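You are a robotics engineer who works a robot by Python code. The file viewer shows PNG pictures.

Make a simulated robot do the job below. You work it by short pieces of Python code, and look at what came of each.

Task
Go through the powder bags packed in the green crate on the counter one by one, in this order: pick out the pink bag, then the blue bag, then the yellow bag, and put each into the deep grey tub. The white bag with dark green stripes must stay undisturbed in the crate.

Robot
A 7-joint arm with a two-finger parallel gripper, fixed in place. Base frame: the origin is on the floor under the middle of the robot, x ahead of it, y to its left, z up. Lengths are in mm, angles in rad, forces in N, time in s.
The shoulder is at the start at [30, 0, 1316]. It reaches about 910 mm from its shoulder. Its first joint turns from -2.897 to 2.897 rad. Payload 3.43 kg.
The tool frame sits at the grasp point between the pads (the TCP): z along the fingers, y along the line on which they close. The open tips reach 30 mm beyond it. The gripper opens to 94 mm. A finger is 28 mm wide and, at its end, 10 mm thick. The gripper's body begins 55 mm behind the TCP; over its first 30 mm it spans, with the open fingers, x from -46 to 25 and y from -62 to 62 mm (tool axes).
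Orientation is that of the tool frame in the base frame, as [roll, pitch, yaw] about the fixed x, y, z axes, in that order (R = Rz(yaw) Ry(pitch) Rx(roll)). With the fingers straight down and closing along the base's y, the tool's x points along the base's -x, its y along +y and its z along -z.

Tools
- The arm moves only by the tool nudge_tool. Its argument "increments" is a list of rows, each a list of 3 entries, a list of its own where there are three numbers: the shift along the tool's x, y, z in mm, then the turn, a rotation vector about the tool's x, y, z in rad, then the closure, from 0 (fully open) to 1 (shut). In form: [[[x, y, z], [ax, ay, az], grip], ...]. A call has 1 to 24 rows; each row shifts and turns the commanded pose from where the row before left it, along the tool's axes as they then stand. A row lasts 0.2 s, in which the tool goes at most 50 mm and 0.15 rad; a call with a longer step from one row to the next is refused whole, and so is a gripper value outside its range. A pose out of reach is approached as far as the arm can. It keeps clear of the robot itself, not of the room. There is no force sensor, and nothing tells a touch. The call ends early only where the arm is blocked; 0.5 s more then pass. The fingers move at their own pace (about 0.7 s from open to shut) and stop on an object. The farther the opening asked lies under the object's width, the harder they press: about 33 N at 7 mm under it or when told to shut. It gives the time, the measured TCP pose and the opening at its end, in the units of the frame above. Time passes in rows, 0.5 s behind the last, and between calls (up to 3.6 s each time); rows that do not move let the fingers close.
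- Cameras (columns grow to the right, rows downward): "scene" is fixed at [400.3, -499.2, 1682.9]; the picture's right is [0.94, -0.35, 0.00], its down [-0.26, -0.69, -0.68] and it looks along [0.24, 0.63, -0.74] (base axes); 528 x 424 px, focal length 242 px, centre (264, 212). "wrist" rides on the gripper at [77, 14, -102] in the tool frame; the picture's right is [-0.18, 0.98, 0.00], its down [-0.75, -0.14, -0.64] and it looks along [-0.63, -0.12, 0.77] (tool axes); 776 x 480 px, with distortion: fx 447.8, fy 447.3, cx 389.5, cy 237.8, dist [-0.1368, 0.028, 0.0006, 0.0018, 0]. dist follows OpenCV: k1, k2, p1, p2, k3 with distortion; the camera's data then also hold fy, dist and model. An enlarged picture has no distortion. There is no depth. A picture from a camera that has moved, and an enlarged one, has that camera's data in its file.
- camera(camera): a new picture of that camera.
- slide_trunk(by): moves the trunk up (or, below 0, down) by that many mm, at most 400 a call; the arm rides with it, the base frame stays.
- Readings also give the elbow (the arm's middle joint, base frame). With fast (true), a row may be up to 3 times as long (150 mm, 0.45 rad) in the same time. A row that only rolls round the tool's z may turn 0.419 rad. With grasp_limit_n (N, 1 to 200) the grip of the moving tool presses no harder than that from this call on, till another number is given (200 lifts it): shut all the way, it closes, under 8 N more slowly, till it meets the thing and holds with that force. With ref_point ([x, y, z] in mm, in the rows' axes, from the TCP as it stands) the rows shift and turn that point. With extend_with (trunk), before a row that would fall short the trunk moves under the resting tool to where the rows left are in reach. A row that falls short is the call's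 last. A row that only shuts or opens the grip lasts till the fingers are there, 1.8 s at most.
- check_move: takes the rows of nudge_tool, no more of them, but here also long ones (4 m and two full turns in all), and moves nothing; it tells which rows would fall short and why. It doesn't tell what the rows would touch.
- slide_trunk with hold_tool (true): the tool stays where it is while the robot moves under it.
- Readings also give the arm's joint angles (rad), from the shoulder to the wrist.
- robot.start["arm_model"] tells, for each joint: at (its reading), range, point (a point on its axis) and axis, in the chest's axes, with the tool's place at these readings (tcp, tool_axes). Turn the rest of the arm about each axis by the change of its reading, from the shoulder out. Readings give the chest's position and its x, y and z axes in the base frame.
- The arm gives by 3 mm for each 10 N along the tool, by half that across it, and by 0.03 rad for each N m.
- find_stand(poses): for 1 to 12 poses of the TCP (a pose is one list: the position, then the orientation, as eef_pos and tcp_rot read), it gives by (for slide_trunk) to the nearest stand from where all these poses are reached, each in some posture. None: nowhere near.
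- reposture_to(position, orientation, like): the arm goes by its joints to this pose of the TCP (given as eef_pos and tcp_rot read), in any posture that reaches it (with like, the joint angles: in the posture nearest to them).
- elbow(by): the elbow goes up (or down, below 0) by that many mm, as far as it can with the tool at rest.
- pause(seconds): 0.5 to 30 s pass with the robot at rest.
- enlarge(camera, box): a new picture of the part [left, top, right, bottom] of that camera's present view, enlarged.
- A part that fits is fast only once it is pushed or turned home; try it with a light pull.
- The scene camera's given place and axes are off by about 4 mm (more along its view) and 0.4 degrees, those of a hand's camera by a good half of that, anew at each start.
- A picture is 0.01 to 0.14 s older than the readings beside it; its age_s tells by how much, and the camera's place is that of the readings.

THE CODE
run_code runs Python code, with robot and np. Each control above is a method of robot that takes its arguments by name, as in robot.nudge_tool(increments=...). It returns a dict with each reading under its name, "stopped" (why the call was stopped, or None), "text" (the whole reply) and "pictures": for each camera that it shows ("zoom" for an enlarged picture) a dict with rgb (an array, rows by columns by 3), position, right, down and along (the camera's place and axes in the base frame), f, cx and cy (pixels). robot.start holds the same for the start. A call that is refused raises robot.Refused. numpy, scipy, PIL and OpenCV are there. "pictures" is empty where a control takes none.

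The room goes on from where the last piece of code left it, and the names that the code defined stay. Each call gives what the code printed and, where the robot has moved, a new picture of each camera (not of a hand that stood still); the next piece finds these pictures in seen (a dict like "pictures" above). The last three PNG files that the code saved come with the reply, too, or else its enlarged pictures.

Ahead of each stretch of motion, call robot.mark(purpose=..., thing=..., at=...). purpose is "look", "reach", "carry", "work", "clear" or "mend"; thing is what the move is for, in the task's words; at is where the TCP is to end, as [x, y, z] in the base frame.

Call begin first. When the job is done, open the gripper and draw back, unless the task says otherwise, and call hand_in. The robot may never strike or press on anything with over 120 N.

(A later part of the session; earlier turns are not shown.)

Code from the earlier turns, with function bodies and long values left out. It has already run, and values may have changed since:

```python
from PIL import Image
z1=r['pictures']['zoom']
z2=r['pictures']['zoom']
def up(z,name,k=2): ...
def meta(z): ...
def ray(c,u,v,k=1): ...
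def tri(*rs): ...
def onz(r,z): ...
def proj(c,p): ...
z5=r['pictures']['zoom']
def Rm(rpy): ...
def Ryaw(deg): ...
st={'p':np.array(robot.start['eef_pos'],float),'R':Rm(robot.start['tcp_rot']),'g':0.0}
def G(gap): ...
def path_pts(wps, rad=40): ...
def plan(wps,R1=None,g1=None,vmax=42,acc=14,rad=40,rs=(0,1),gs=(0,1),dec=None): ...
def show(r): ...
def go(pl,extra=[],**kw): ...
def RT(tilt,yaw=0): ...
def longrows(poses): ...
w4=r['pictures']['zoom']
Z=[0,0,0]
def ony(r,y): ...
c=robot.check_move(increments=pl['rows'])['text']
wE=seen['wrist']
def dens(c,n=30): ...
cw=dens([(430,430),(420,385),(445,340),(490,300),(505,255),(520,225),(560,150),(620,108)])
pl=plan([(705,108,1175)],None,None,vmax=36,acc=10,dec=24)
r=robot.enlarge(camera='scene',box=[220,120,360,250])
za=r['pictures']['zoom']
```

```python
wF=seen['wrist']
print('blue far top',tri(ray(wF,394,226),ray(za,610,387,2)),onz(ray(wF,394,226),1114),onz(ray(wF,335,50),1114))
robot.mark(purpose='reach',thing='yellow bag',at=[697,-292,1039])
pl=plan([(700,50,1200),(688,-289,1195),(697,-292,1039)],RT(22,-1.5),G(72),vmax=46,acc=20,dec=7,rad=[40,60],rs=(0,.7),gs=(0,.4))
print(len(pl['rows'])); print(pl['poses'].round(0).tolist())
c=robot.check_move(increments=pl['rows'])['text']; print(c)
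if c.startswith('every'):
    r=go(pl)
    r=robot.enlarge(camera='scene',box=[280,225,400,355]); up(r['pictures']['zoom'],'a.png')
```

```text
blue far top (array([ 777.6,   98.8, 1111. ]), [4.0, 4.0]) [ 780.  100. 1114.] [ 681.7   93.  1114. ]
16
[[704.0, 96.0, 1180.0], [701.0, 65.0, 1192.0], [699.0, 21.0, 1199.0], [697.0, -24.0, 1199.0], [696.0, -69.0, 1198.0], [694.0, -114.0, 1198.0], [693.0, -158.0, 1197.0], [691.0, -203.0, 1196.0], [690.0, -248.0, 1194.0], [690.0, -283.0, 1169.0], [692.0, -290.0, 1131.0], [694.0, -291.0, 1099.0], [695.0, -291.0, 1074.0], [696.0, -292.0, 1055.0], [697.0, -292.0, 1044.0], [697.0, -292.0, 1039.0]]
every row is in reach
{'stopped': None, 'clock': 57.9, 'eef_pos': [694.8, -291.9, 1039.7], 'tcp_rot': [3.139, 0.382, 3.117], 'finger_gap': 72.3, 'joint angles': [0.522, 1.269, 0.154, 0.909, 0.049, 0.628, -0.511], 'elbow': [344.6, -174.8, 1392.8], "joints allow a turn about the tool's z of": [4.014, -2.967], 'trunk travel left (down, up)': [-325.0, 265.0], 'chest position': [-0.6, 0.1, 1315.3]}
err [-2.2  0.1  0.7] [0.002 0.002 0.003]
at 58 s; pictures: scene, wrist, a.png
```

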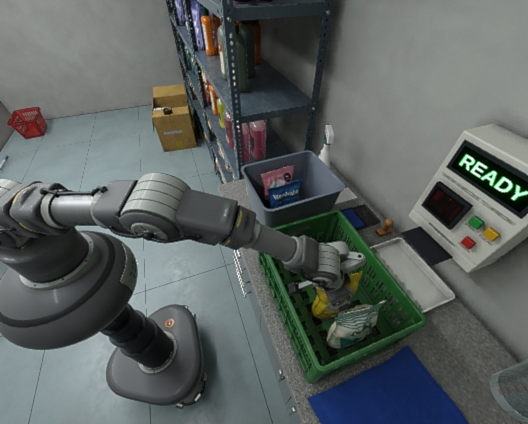

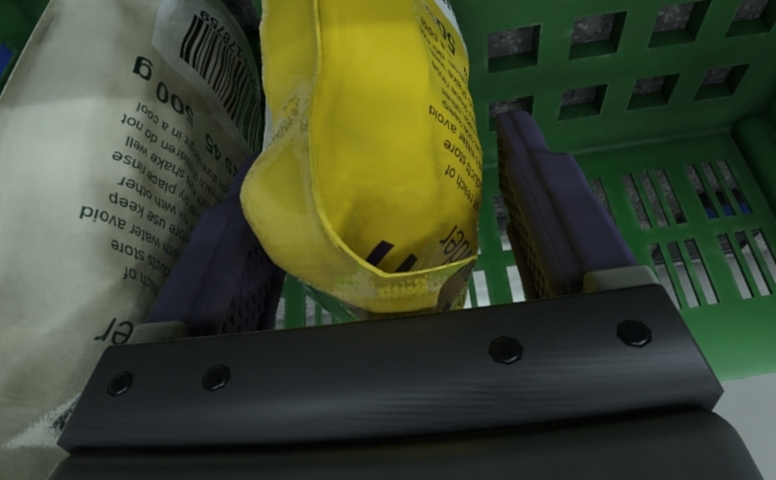

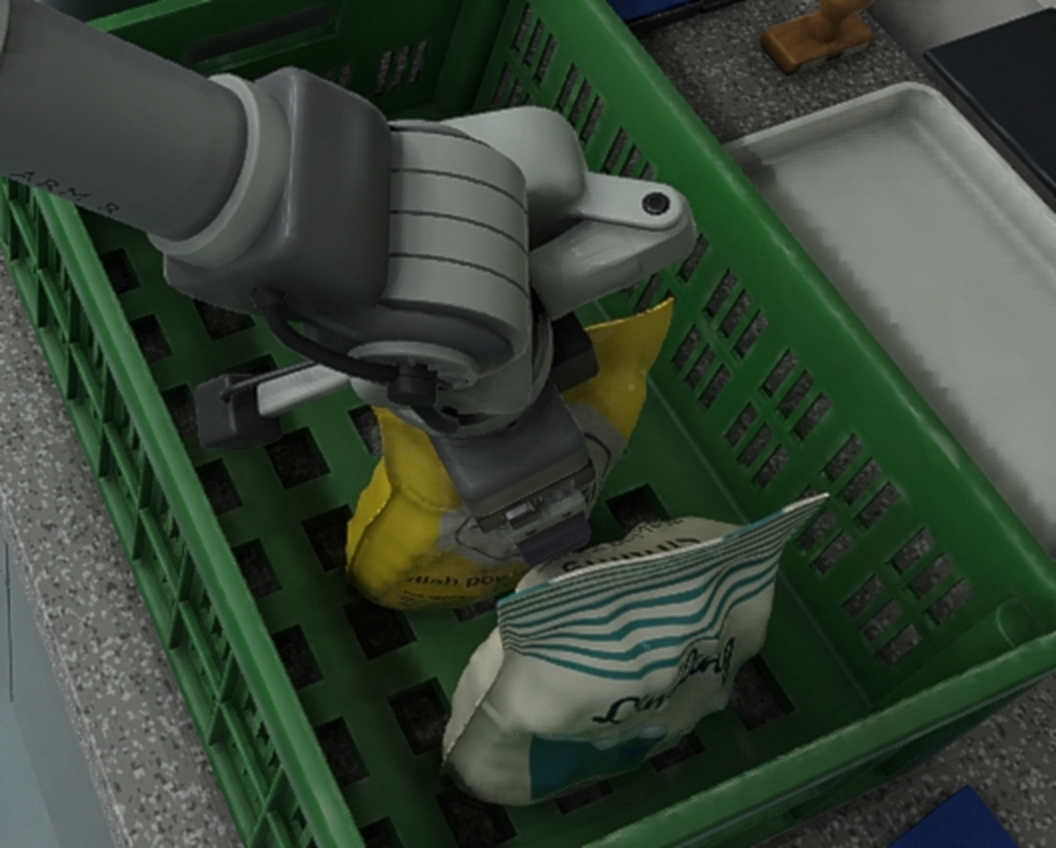

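```python
r=robot.nudge_tool(increments=[[Z,Z,1.0]]); st['g']=1.0; show(r)
r=robot.enlarge(camera='scene',box=[280,225,400,355]); up(r['pictures']['zoom'],'a.png')
```

```text
{'stopped': None, 'clock': 59.8, 'eef_pos': [696.4, -292.3, 1039.4], 'tcp_rot': [-3.141, 0.379, 3.113], 'finger_gap': 38.2, 'joint angles': [0.518, 1.271, 0.147, 0.904, 0.047, 0.63, -0.506], 'elbow': [344.0, -172.2, 1390.1], "joints allow a turn about the tool's z of": [4.014, -2.967], 'trunk travel left (down, up)': [-325.0, 265.0], 'chest position': [-0.5, 0.1, 1315.3]}
at 60 s; pictures: scene, wrist, a.png
```

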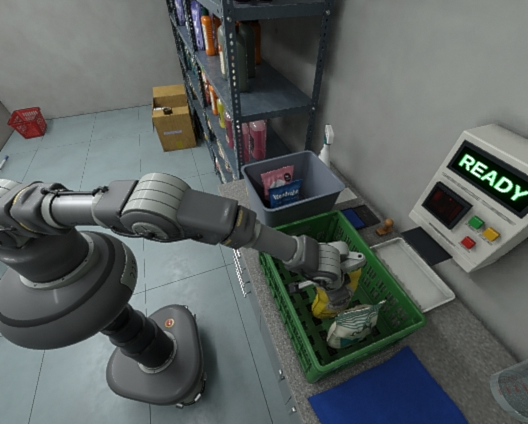

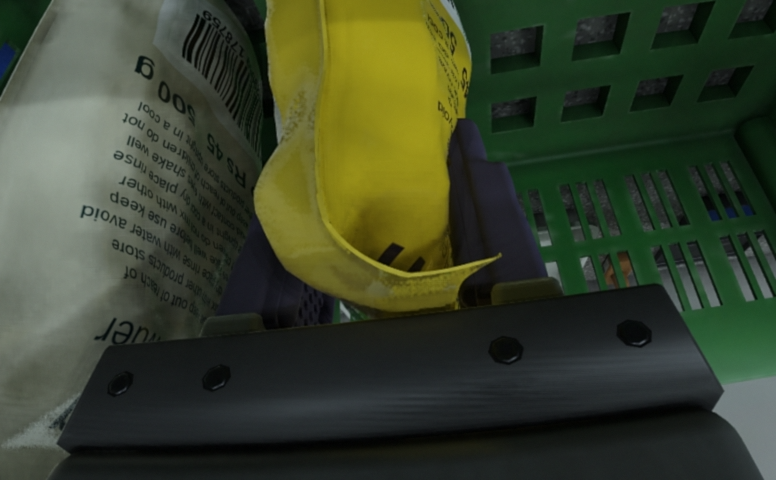

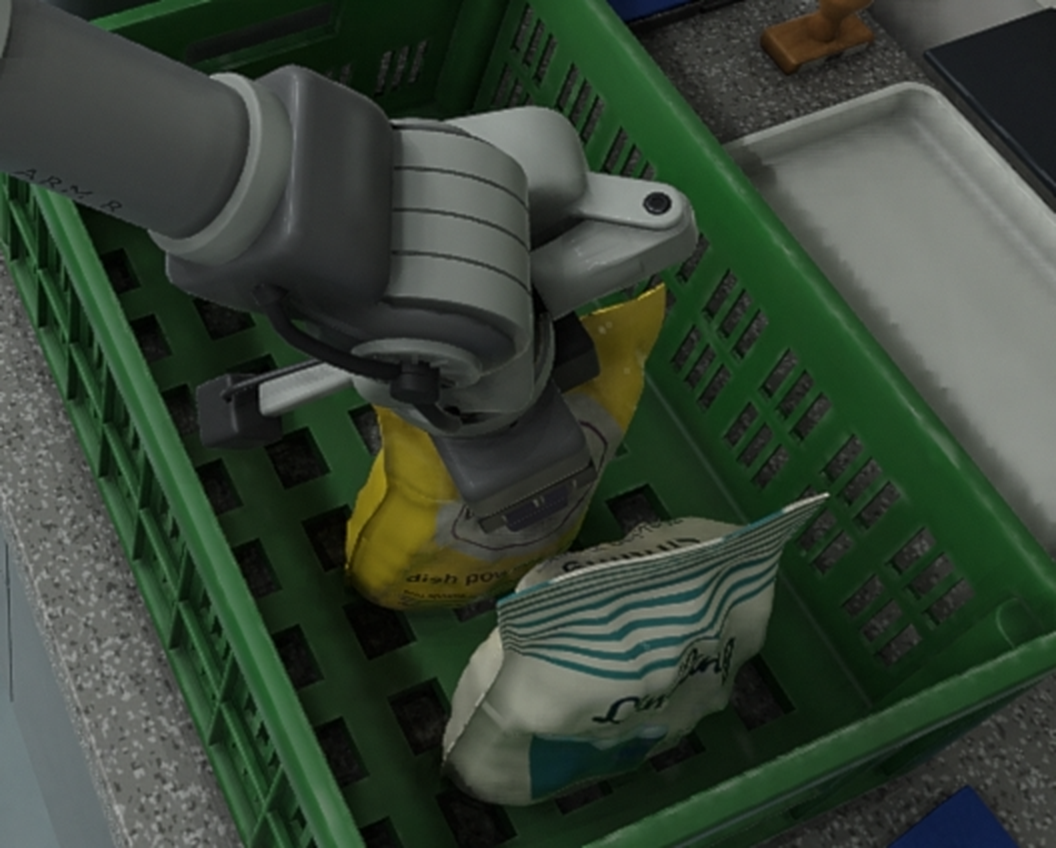

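```python
robot.mark(purpose='carry',thing='yellow bag',at=[775,52,1036])
pl=plan([(697,-286,1115),(700,-150,1300),(752,50,1300),(774,52,1215),(775,52,1135)],RT(22,1.5),1.0,vmax=36,acc=8,dec=10,rad=[40,60,50,40],rs=(0.3,.8))
print(len(pl['rows'])); print(pl['poses'].round(0).tolist())
c=robot.check_move(increments=pl['rows'])['text']; print(c)
print(robot.check_move(increments=longrows([((700,-150,1300),RT(22,0)),((752,50,1300),RT(22,1.5)),((775,52,1215),RT(22,1.5)),((775,52,1036),RT(22,1.5))]))['text'])
if c.startswith('every'):
    r=go(pl)
    r=robot.enlarge(camera='scene',box=[220,120,360,250]); za=r['pictures']['zoom']; up(za,'a.png')
```

```text
22
[[697.0, -292.0, 1045.0], [697.0, -291.0, 1058.0], [697.0, -289.0, 1079.0], [697.0, -283.0, 1108.0], [697.0, -267.0, 1140.0], [698.0, -247.0, 1169.0], [698.0, -226.0, 1197.0], [699.0, -205.0, 1226.0], [699.0, -183.0, 1254.0], [701.0, -158.0, 1279.0], [707.0, -127.0, 1295.0], [715.0, -93.0, 1300.0], [724.0, -59.0, 1300.0], [733.0, -24.0, 1300.0], [742.0, 10.0, 1300.0], [753.0, 41.0, 1287.0], [764.0, 51.0, 1255.0], [771.0, 52.0, 1221.0], [774.0, 52.0, 1185.0], [775.0, 52.0, 1159.0], [775.0, 52.0, 1142.0], [775.0, 52.0, 1135.0]]
every row is in reach
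every row is in reach
{'stopped': None, 'clock': 65.0, 'eef_pos': [775.1, 50.8, 1135.3], 'tcp_rot': [3.138, 0.38, -3.116], 'finger_gap': 37.4, 'joint angles': [-0.063, 1.148, 0.028, 0.846, -0.058, 0.766, 0.077], 'elbow': [376.4, 23.7, 1431.5], "joints allow a turn about the tool's z of": [3.316, -3.491], 'trunk travel left (down, up)': [-325.0, 265.0], 'chest position': [0.6, 0.4, 1315.0]}
err [ 0.1 -1.2  0.3] [0.003 0.004 0.001]
at 65 s; pictures: scene, wrist, a.png
```

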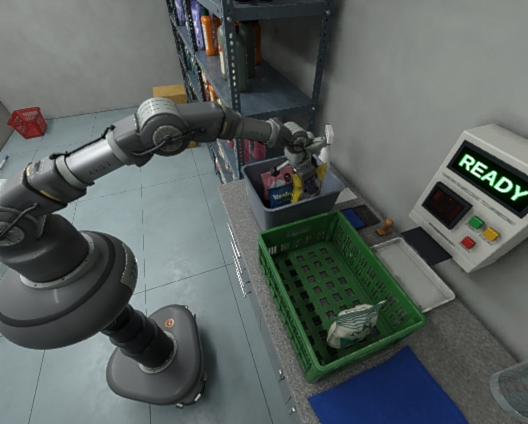

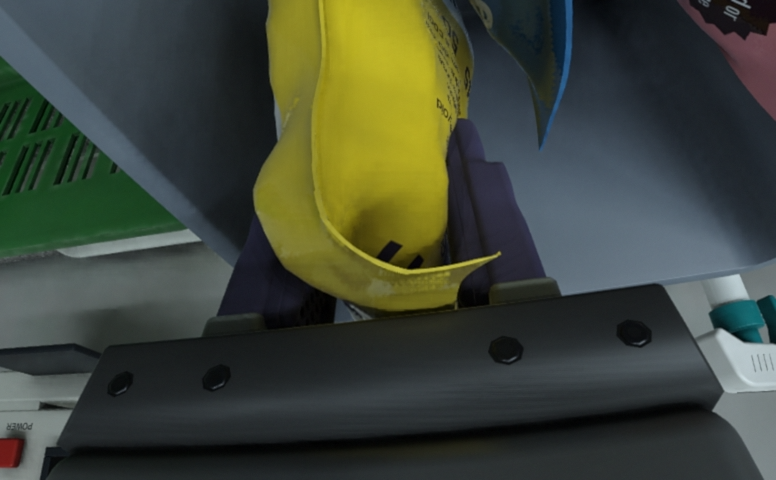

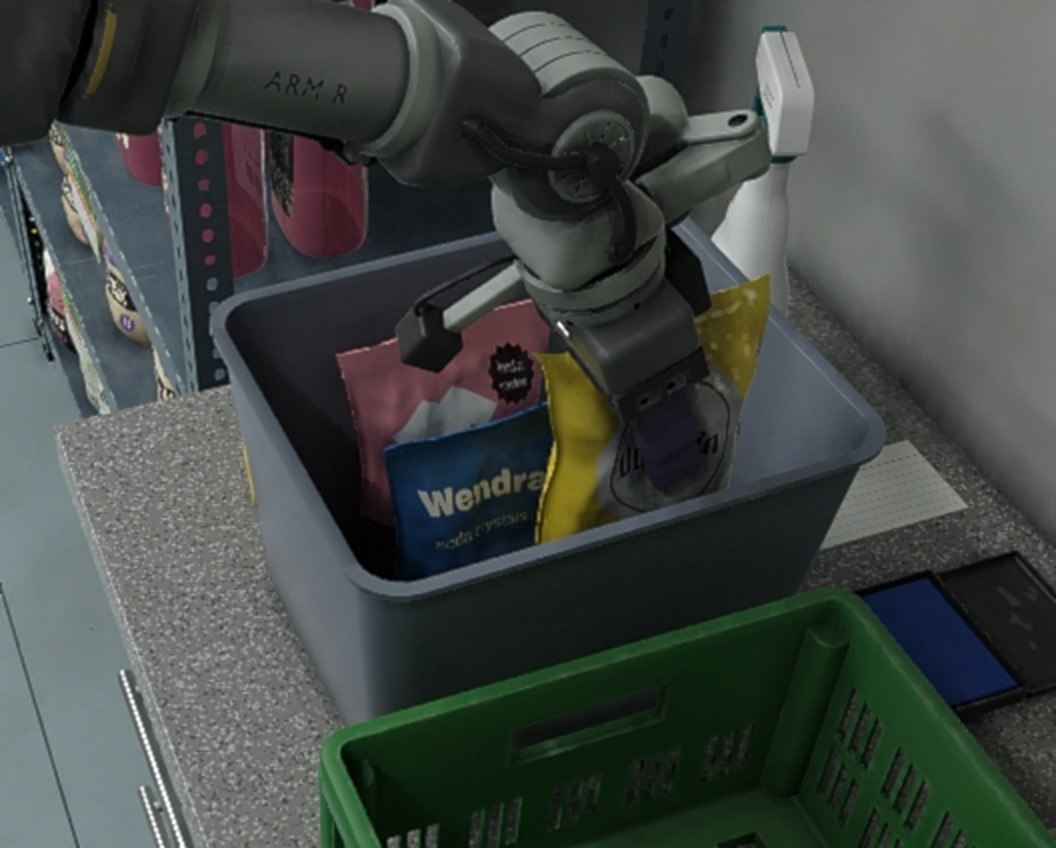

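```python
wG=seen['wrist']
print('-y rim',[onz(ray(wG,*p),1125).tolist() for p in [(10,8),(120,140),(235,245)]],[onz(ray(wG,*p),1125).tolist() for p in [(10,65),(120,168),(225,258)]],'blue top',onz(ray(wG,540,150),1112),onz(ray(wG,572,20),1112))
pl=plan([(779,51,1036)],None,1.0,vmax=24,acc=10,dec=5)
c=robot.check_move(increments=pl['rows'])['text']; print(len(pl['rows']),c)
if c.startswith('every'):
    r=go(pl)
    if r['stopped'] is None and abs(r['eef_pos'][2]-1036)<4:
        robot.mark(purpose='clear',thing='yellow bag',at=[740,50,1230])
        r=robot.nudge_tool(increments=[[Z,Z,G(64)]]); st['g']=G(64); show(r)
    r=robot.enlarge(camera='scene',box=[220,120,360,250]); za=r['pictures']['zoom']; up(za,'a.png')
```

```text
-y rim [[698.4, -8.5, 1125.0], [736.7, -11.1, 1125.0], [796.1, -7.2, 1125.0]] [[709.2, -19.2, 1125.0], [746.6, -18.3, 1125.0], [804.7, -15.3, 1125.0]] blue top [ 784.2  101.  1112. ] [ 735.3  102.2 1112. ]
8 every row is in reach
{'stopped': None, 'clock': 67.1, 'eef_pos': [777.4, 50.4, 1038.8], 'tcp_rot': [3.133, 0.377, -3.119], 'finger_gap': 37.3, 'joint angles': [-0.059, 1.339, 0.03, 0.749, -0.054, 0.677, 0.072], 'elbow': [388.9, 23.8, 1362.6], "joints allow a turn about the tool's z of": [3.316, -3.316], 'trunk travel left (down, up)': [-325.0, 265.0], 'chest position': [0.3, 0.2, 1315.0]}
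err [-1.6 -0.6  2.8] [ 0.008  0.007 -0.   ]
{'stopped': None, 'clock': 67.9, 'eef_pos': [776.6, 51.7, 1036.0], 'tcp_rot': [3.136, 0.385, -3.118], 'finger_gap': 64.0, 'joint angles': [-0.061, 1.339, 0.028, 0.757, -0.056, 0.663, 0.075], 'elbow': [388.9, 23.8, 1362.6], "joints allow a turn about the tool's z of": [3.316, -3.316], 'trunk travel left (down, up)': [-325.0, 265.0], 'chest position': [0.9, 0.0, 1315.3]}
at 68 s; pictures: scene, wrist, a.png
```

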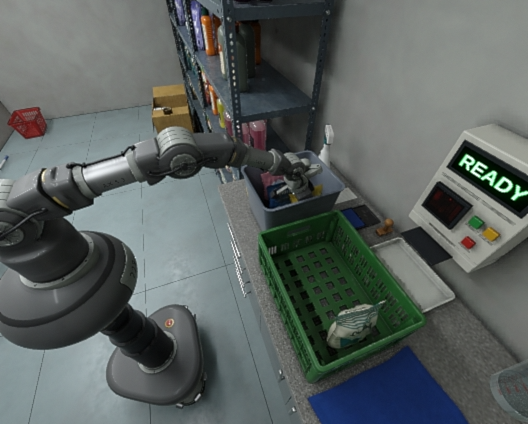

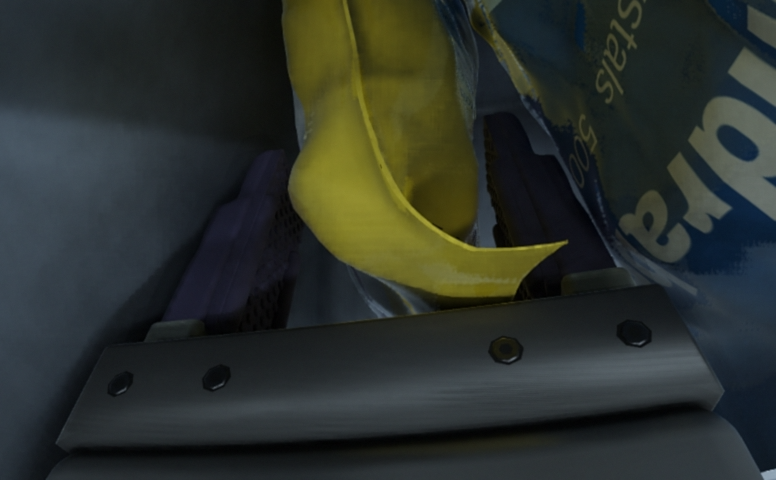

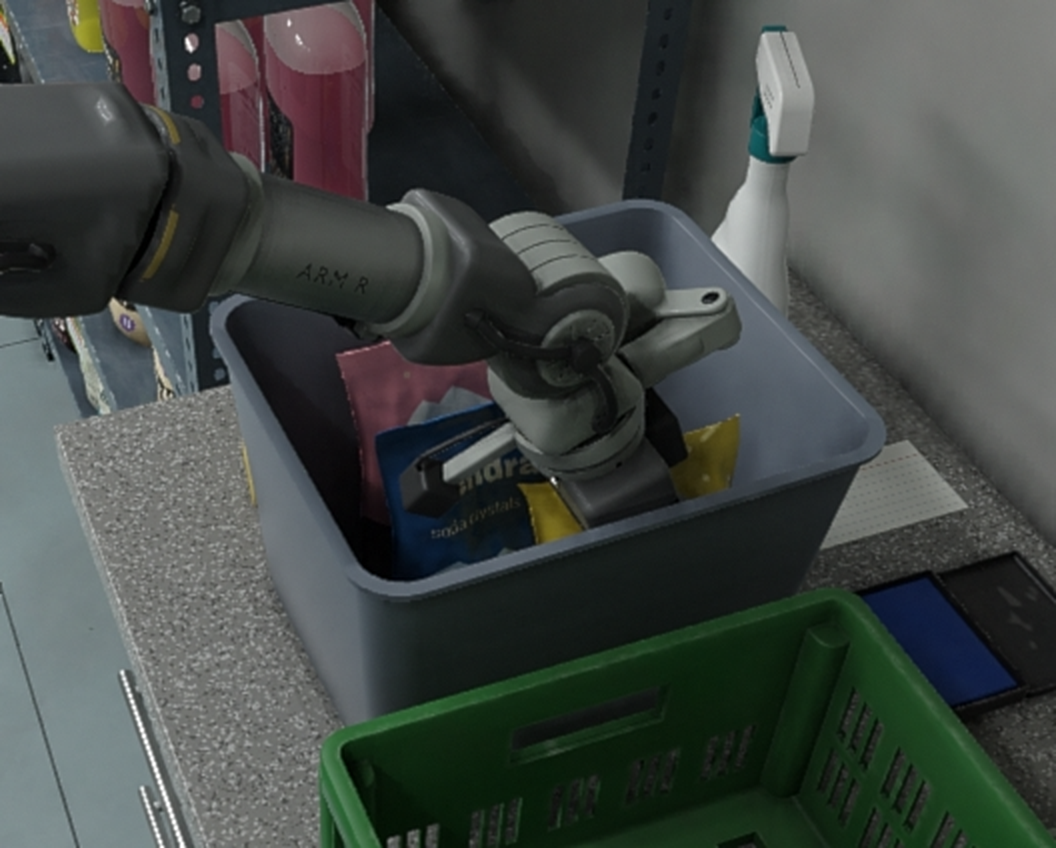

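```python
robot.mark(purpose='clear',thing='yellow bag',at=[620,70,1300])
pl=plan([(772,51,1215),(620,70,1300)],RT(5,0),0.0,vmax=40,acc=9,dec=12,rad=55,rs=(.42,1),gs=(.48,.9))
c=robot.check_move(increments=pl['rows'])['text']; print(len(pl['rows']),c); print(pl['poses'].round(0).tolist())
if c.startswith('every'):
    r=go(pl)
    r=robot.enlarge(camera='scene',box=[215,115,375,255]); zb=r['pictures']['zoom']
    Image.fromarray(np.hstack([z2['rgb'],zb['rgb']])).resize((1584,636),Image.LANCZOS).save('cmp_tub.png')
    r=robot.enlarge(camera='scene',box=[230,190,440,390]); zc=r['pictures']['zoom']
    Image.fromarray(np.hstack([z1['rgb'],zc['rgb']])).resize((1584,636),Image.LANCZOS).save('cmp_crate.png')
```

```text
13 every row is in reach
[[779.0, 51.0, 1042.0], [778.0, 51.0, 1056.0], [777.0, 51.0, 1078.0], [776.0, 51.0, 1108.0], [775.0, 51.0, 1144.0], [772.0, 51.0, 1180.0], [757.0, 53.0, 1213.0], [731.0, 56.0, 1238.0], [700.0, 60.0, 1255.0], [668.0, 64.0, 1273.0], [643.0, 67.0, 1287.0], [627.0, 69.0, 1296.0], [620.0, 70.0, 1300.0]]
{'stopped': None, 'clock': 71.2, 'eef_pos': [620.1, 68.6, 1301.5], 'tcp_rot': [-3.142, 0.088, 3.141], 'finger_gap': 94.1, 'joint angles': [-0.105, 0.639, 0.03, 1.285, -0.031, 1.133, 0.14], 'elbow': [274.6, 25.7, 1584.3], "joints allow a turn about the tool's z of": [3.316, -3.491], 'trunk travel left (down, up)': [-325.0, 265.0], 'chest position': [1.1, 0.2, 1315.3]}
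err [ 0.1 -1.4  1.5] [ 0.    -0.001 -0.001]
at 71 s; pictures: scene, wrist, cmp_tub.png, cmp_crate.png
```

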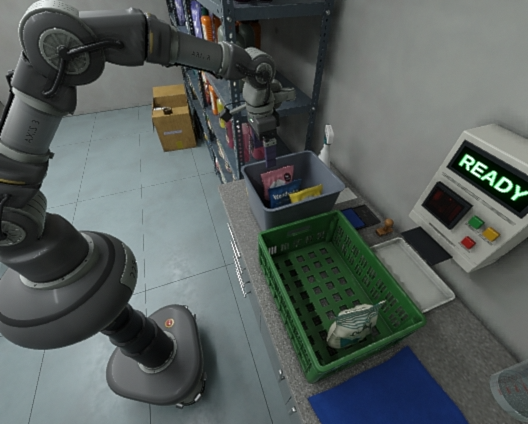

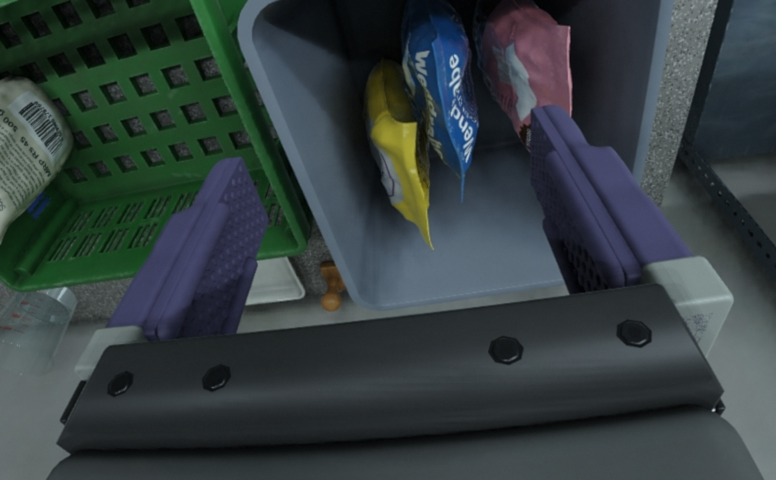

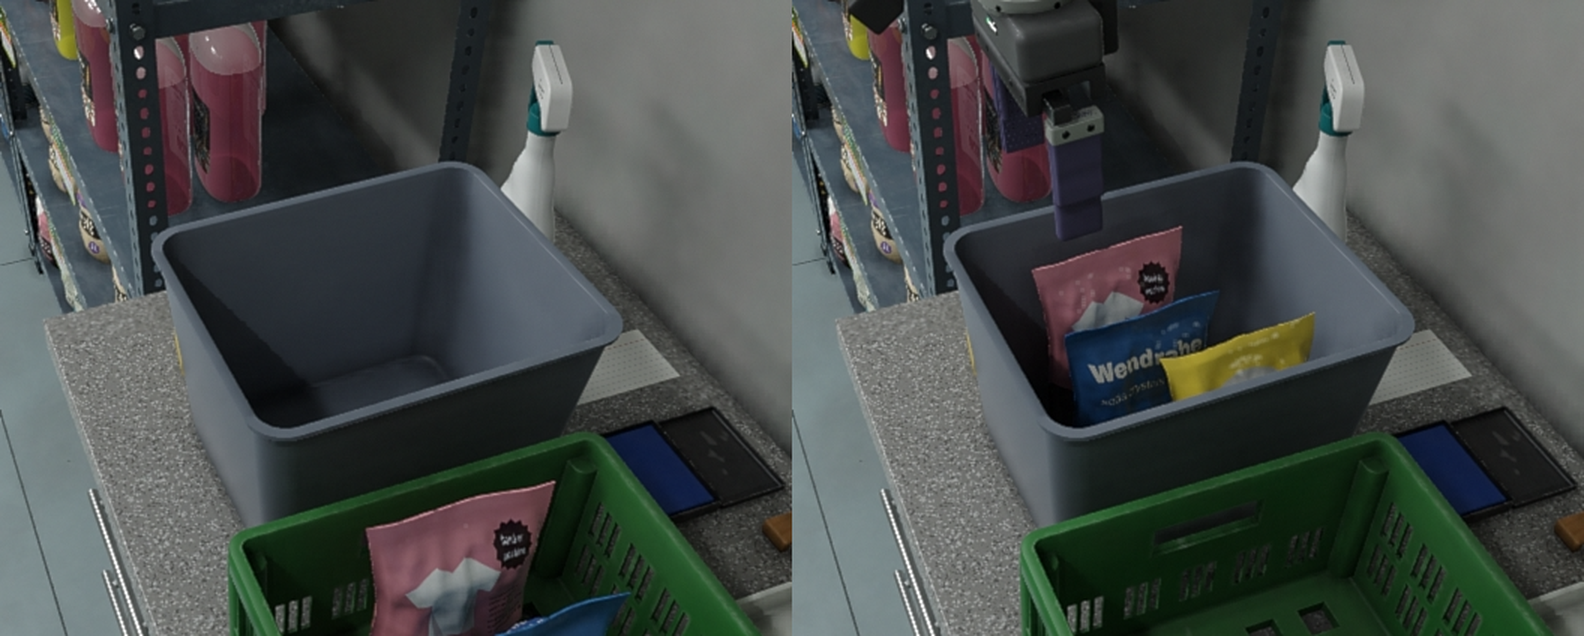

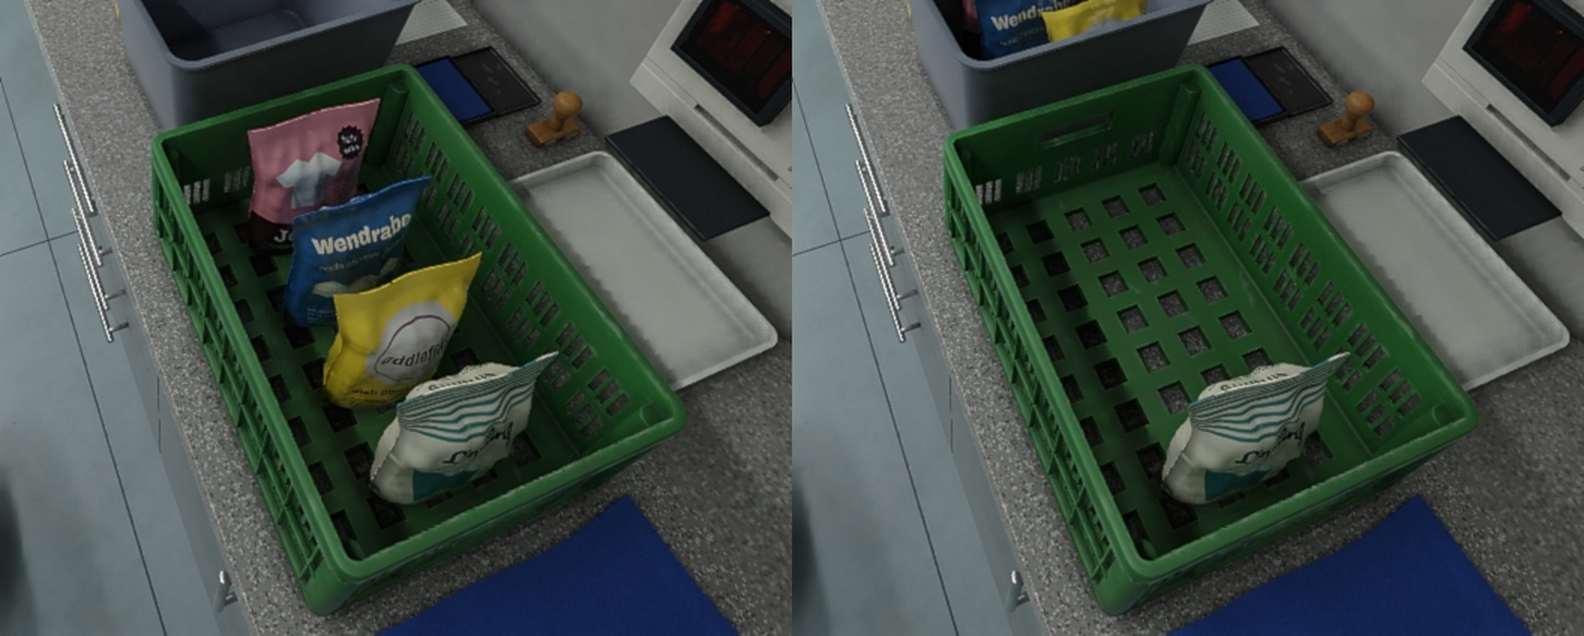

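Request:
hand_in()

```text
Handed in.
```

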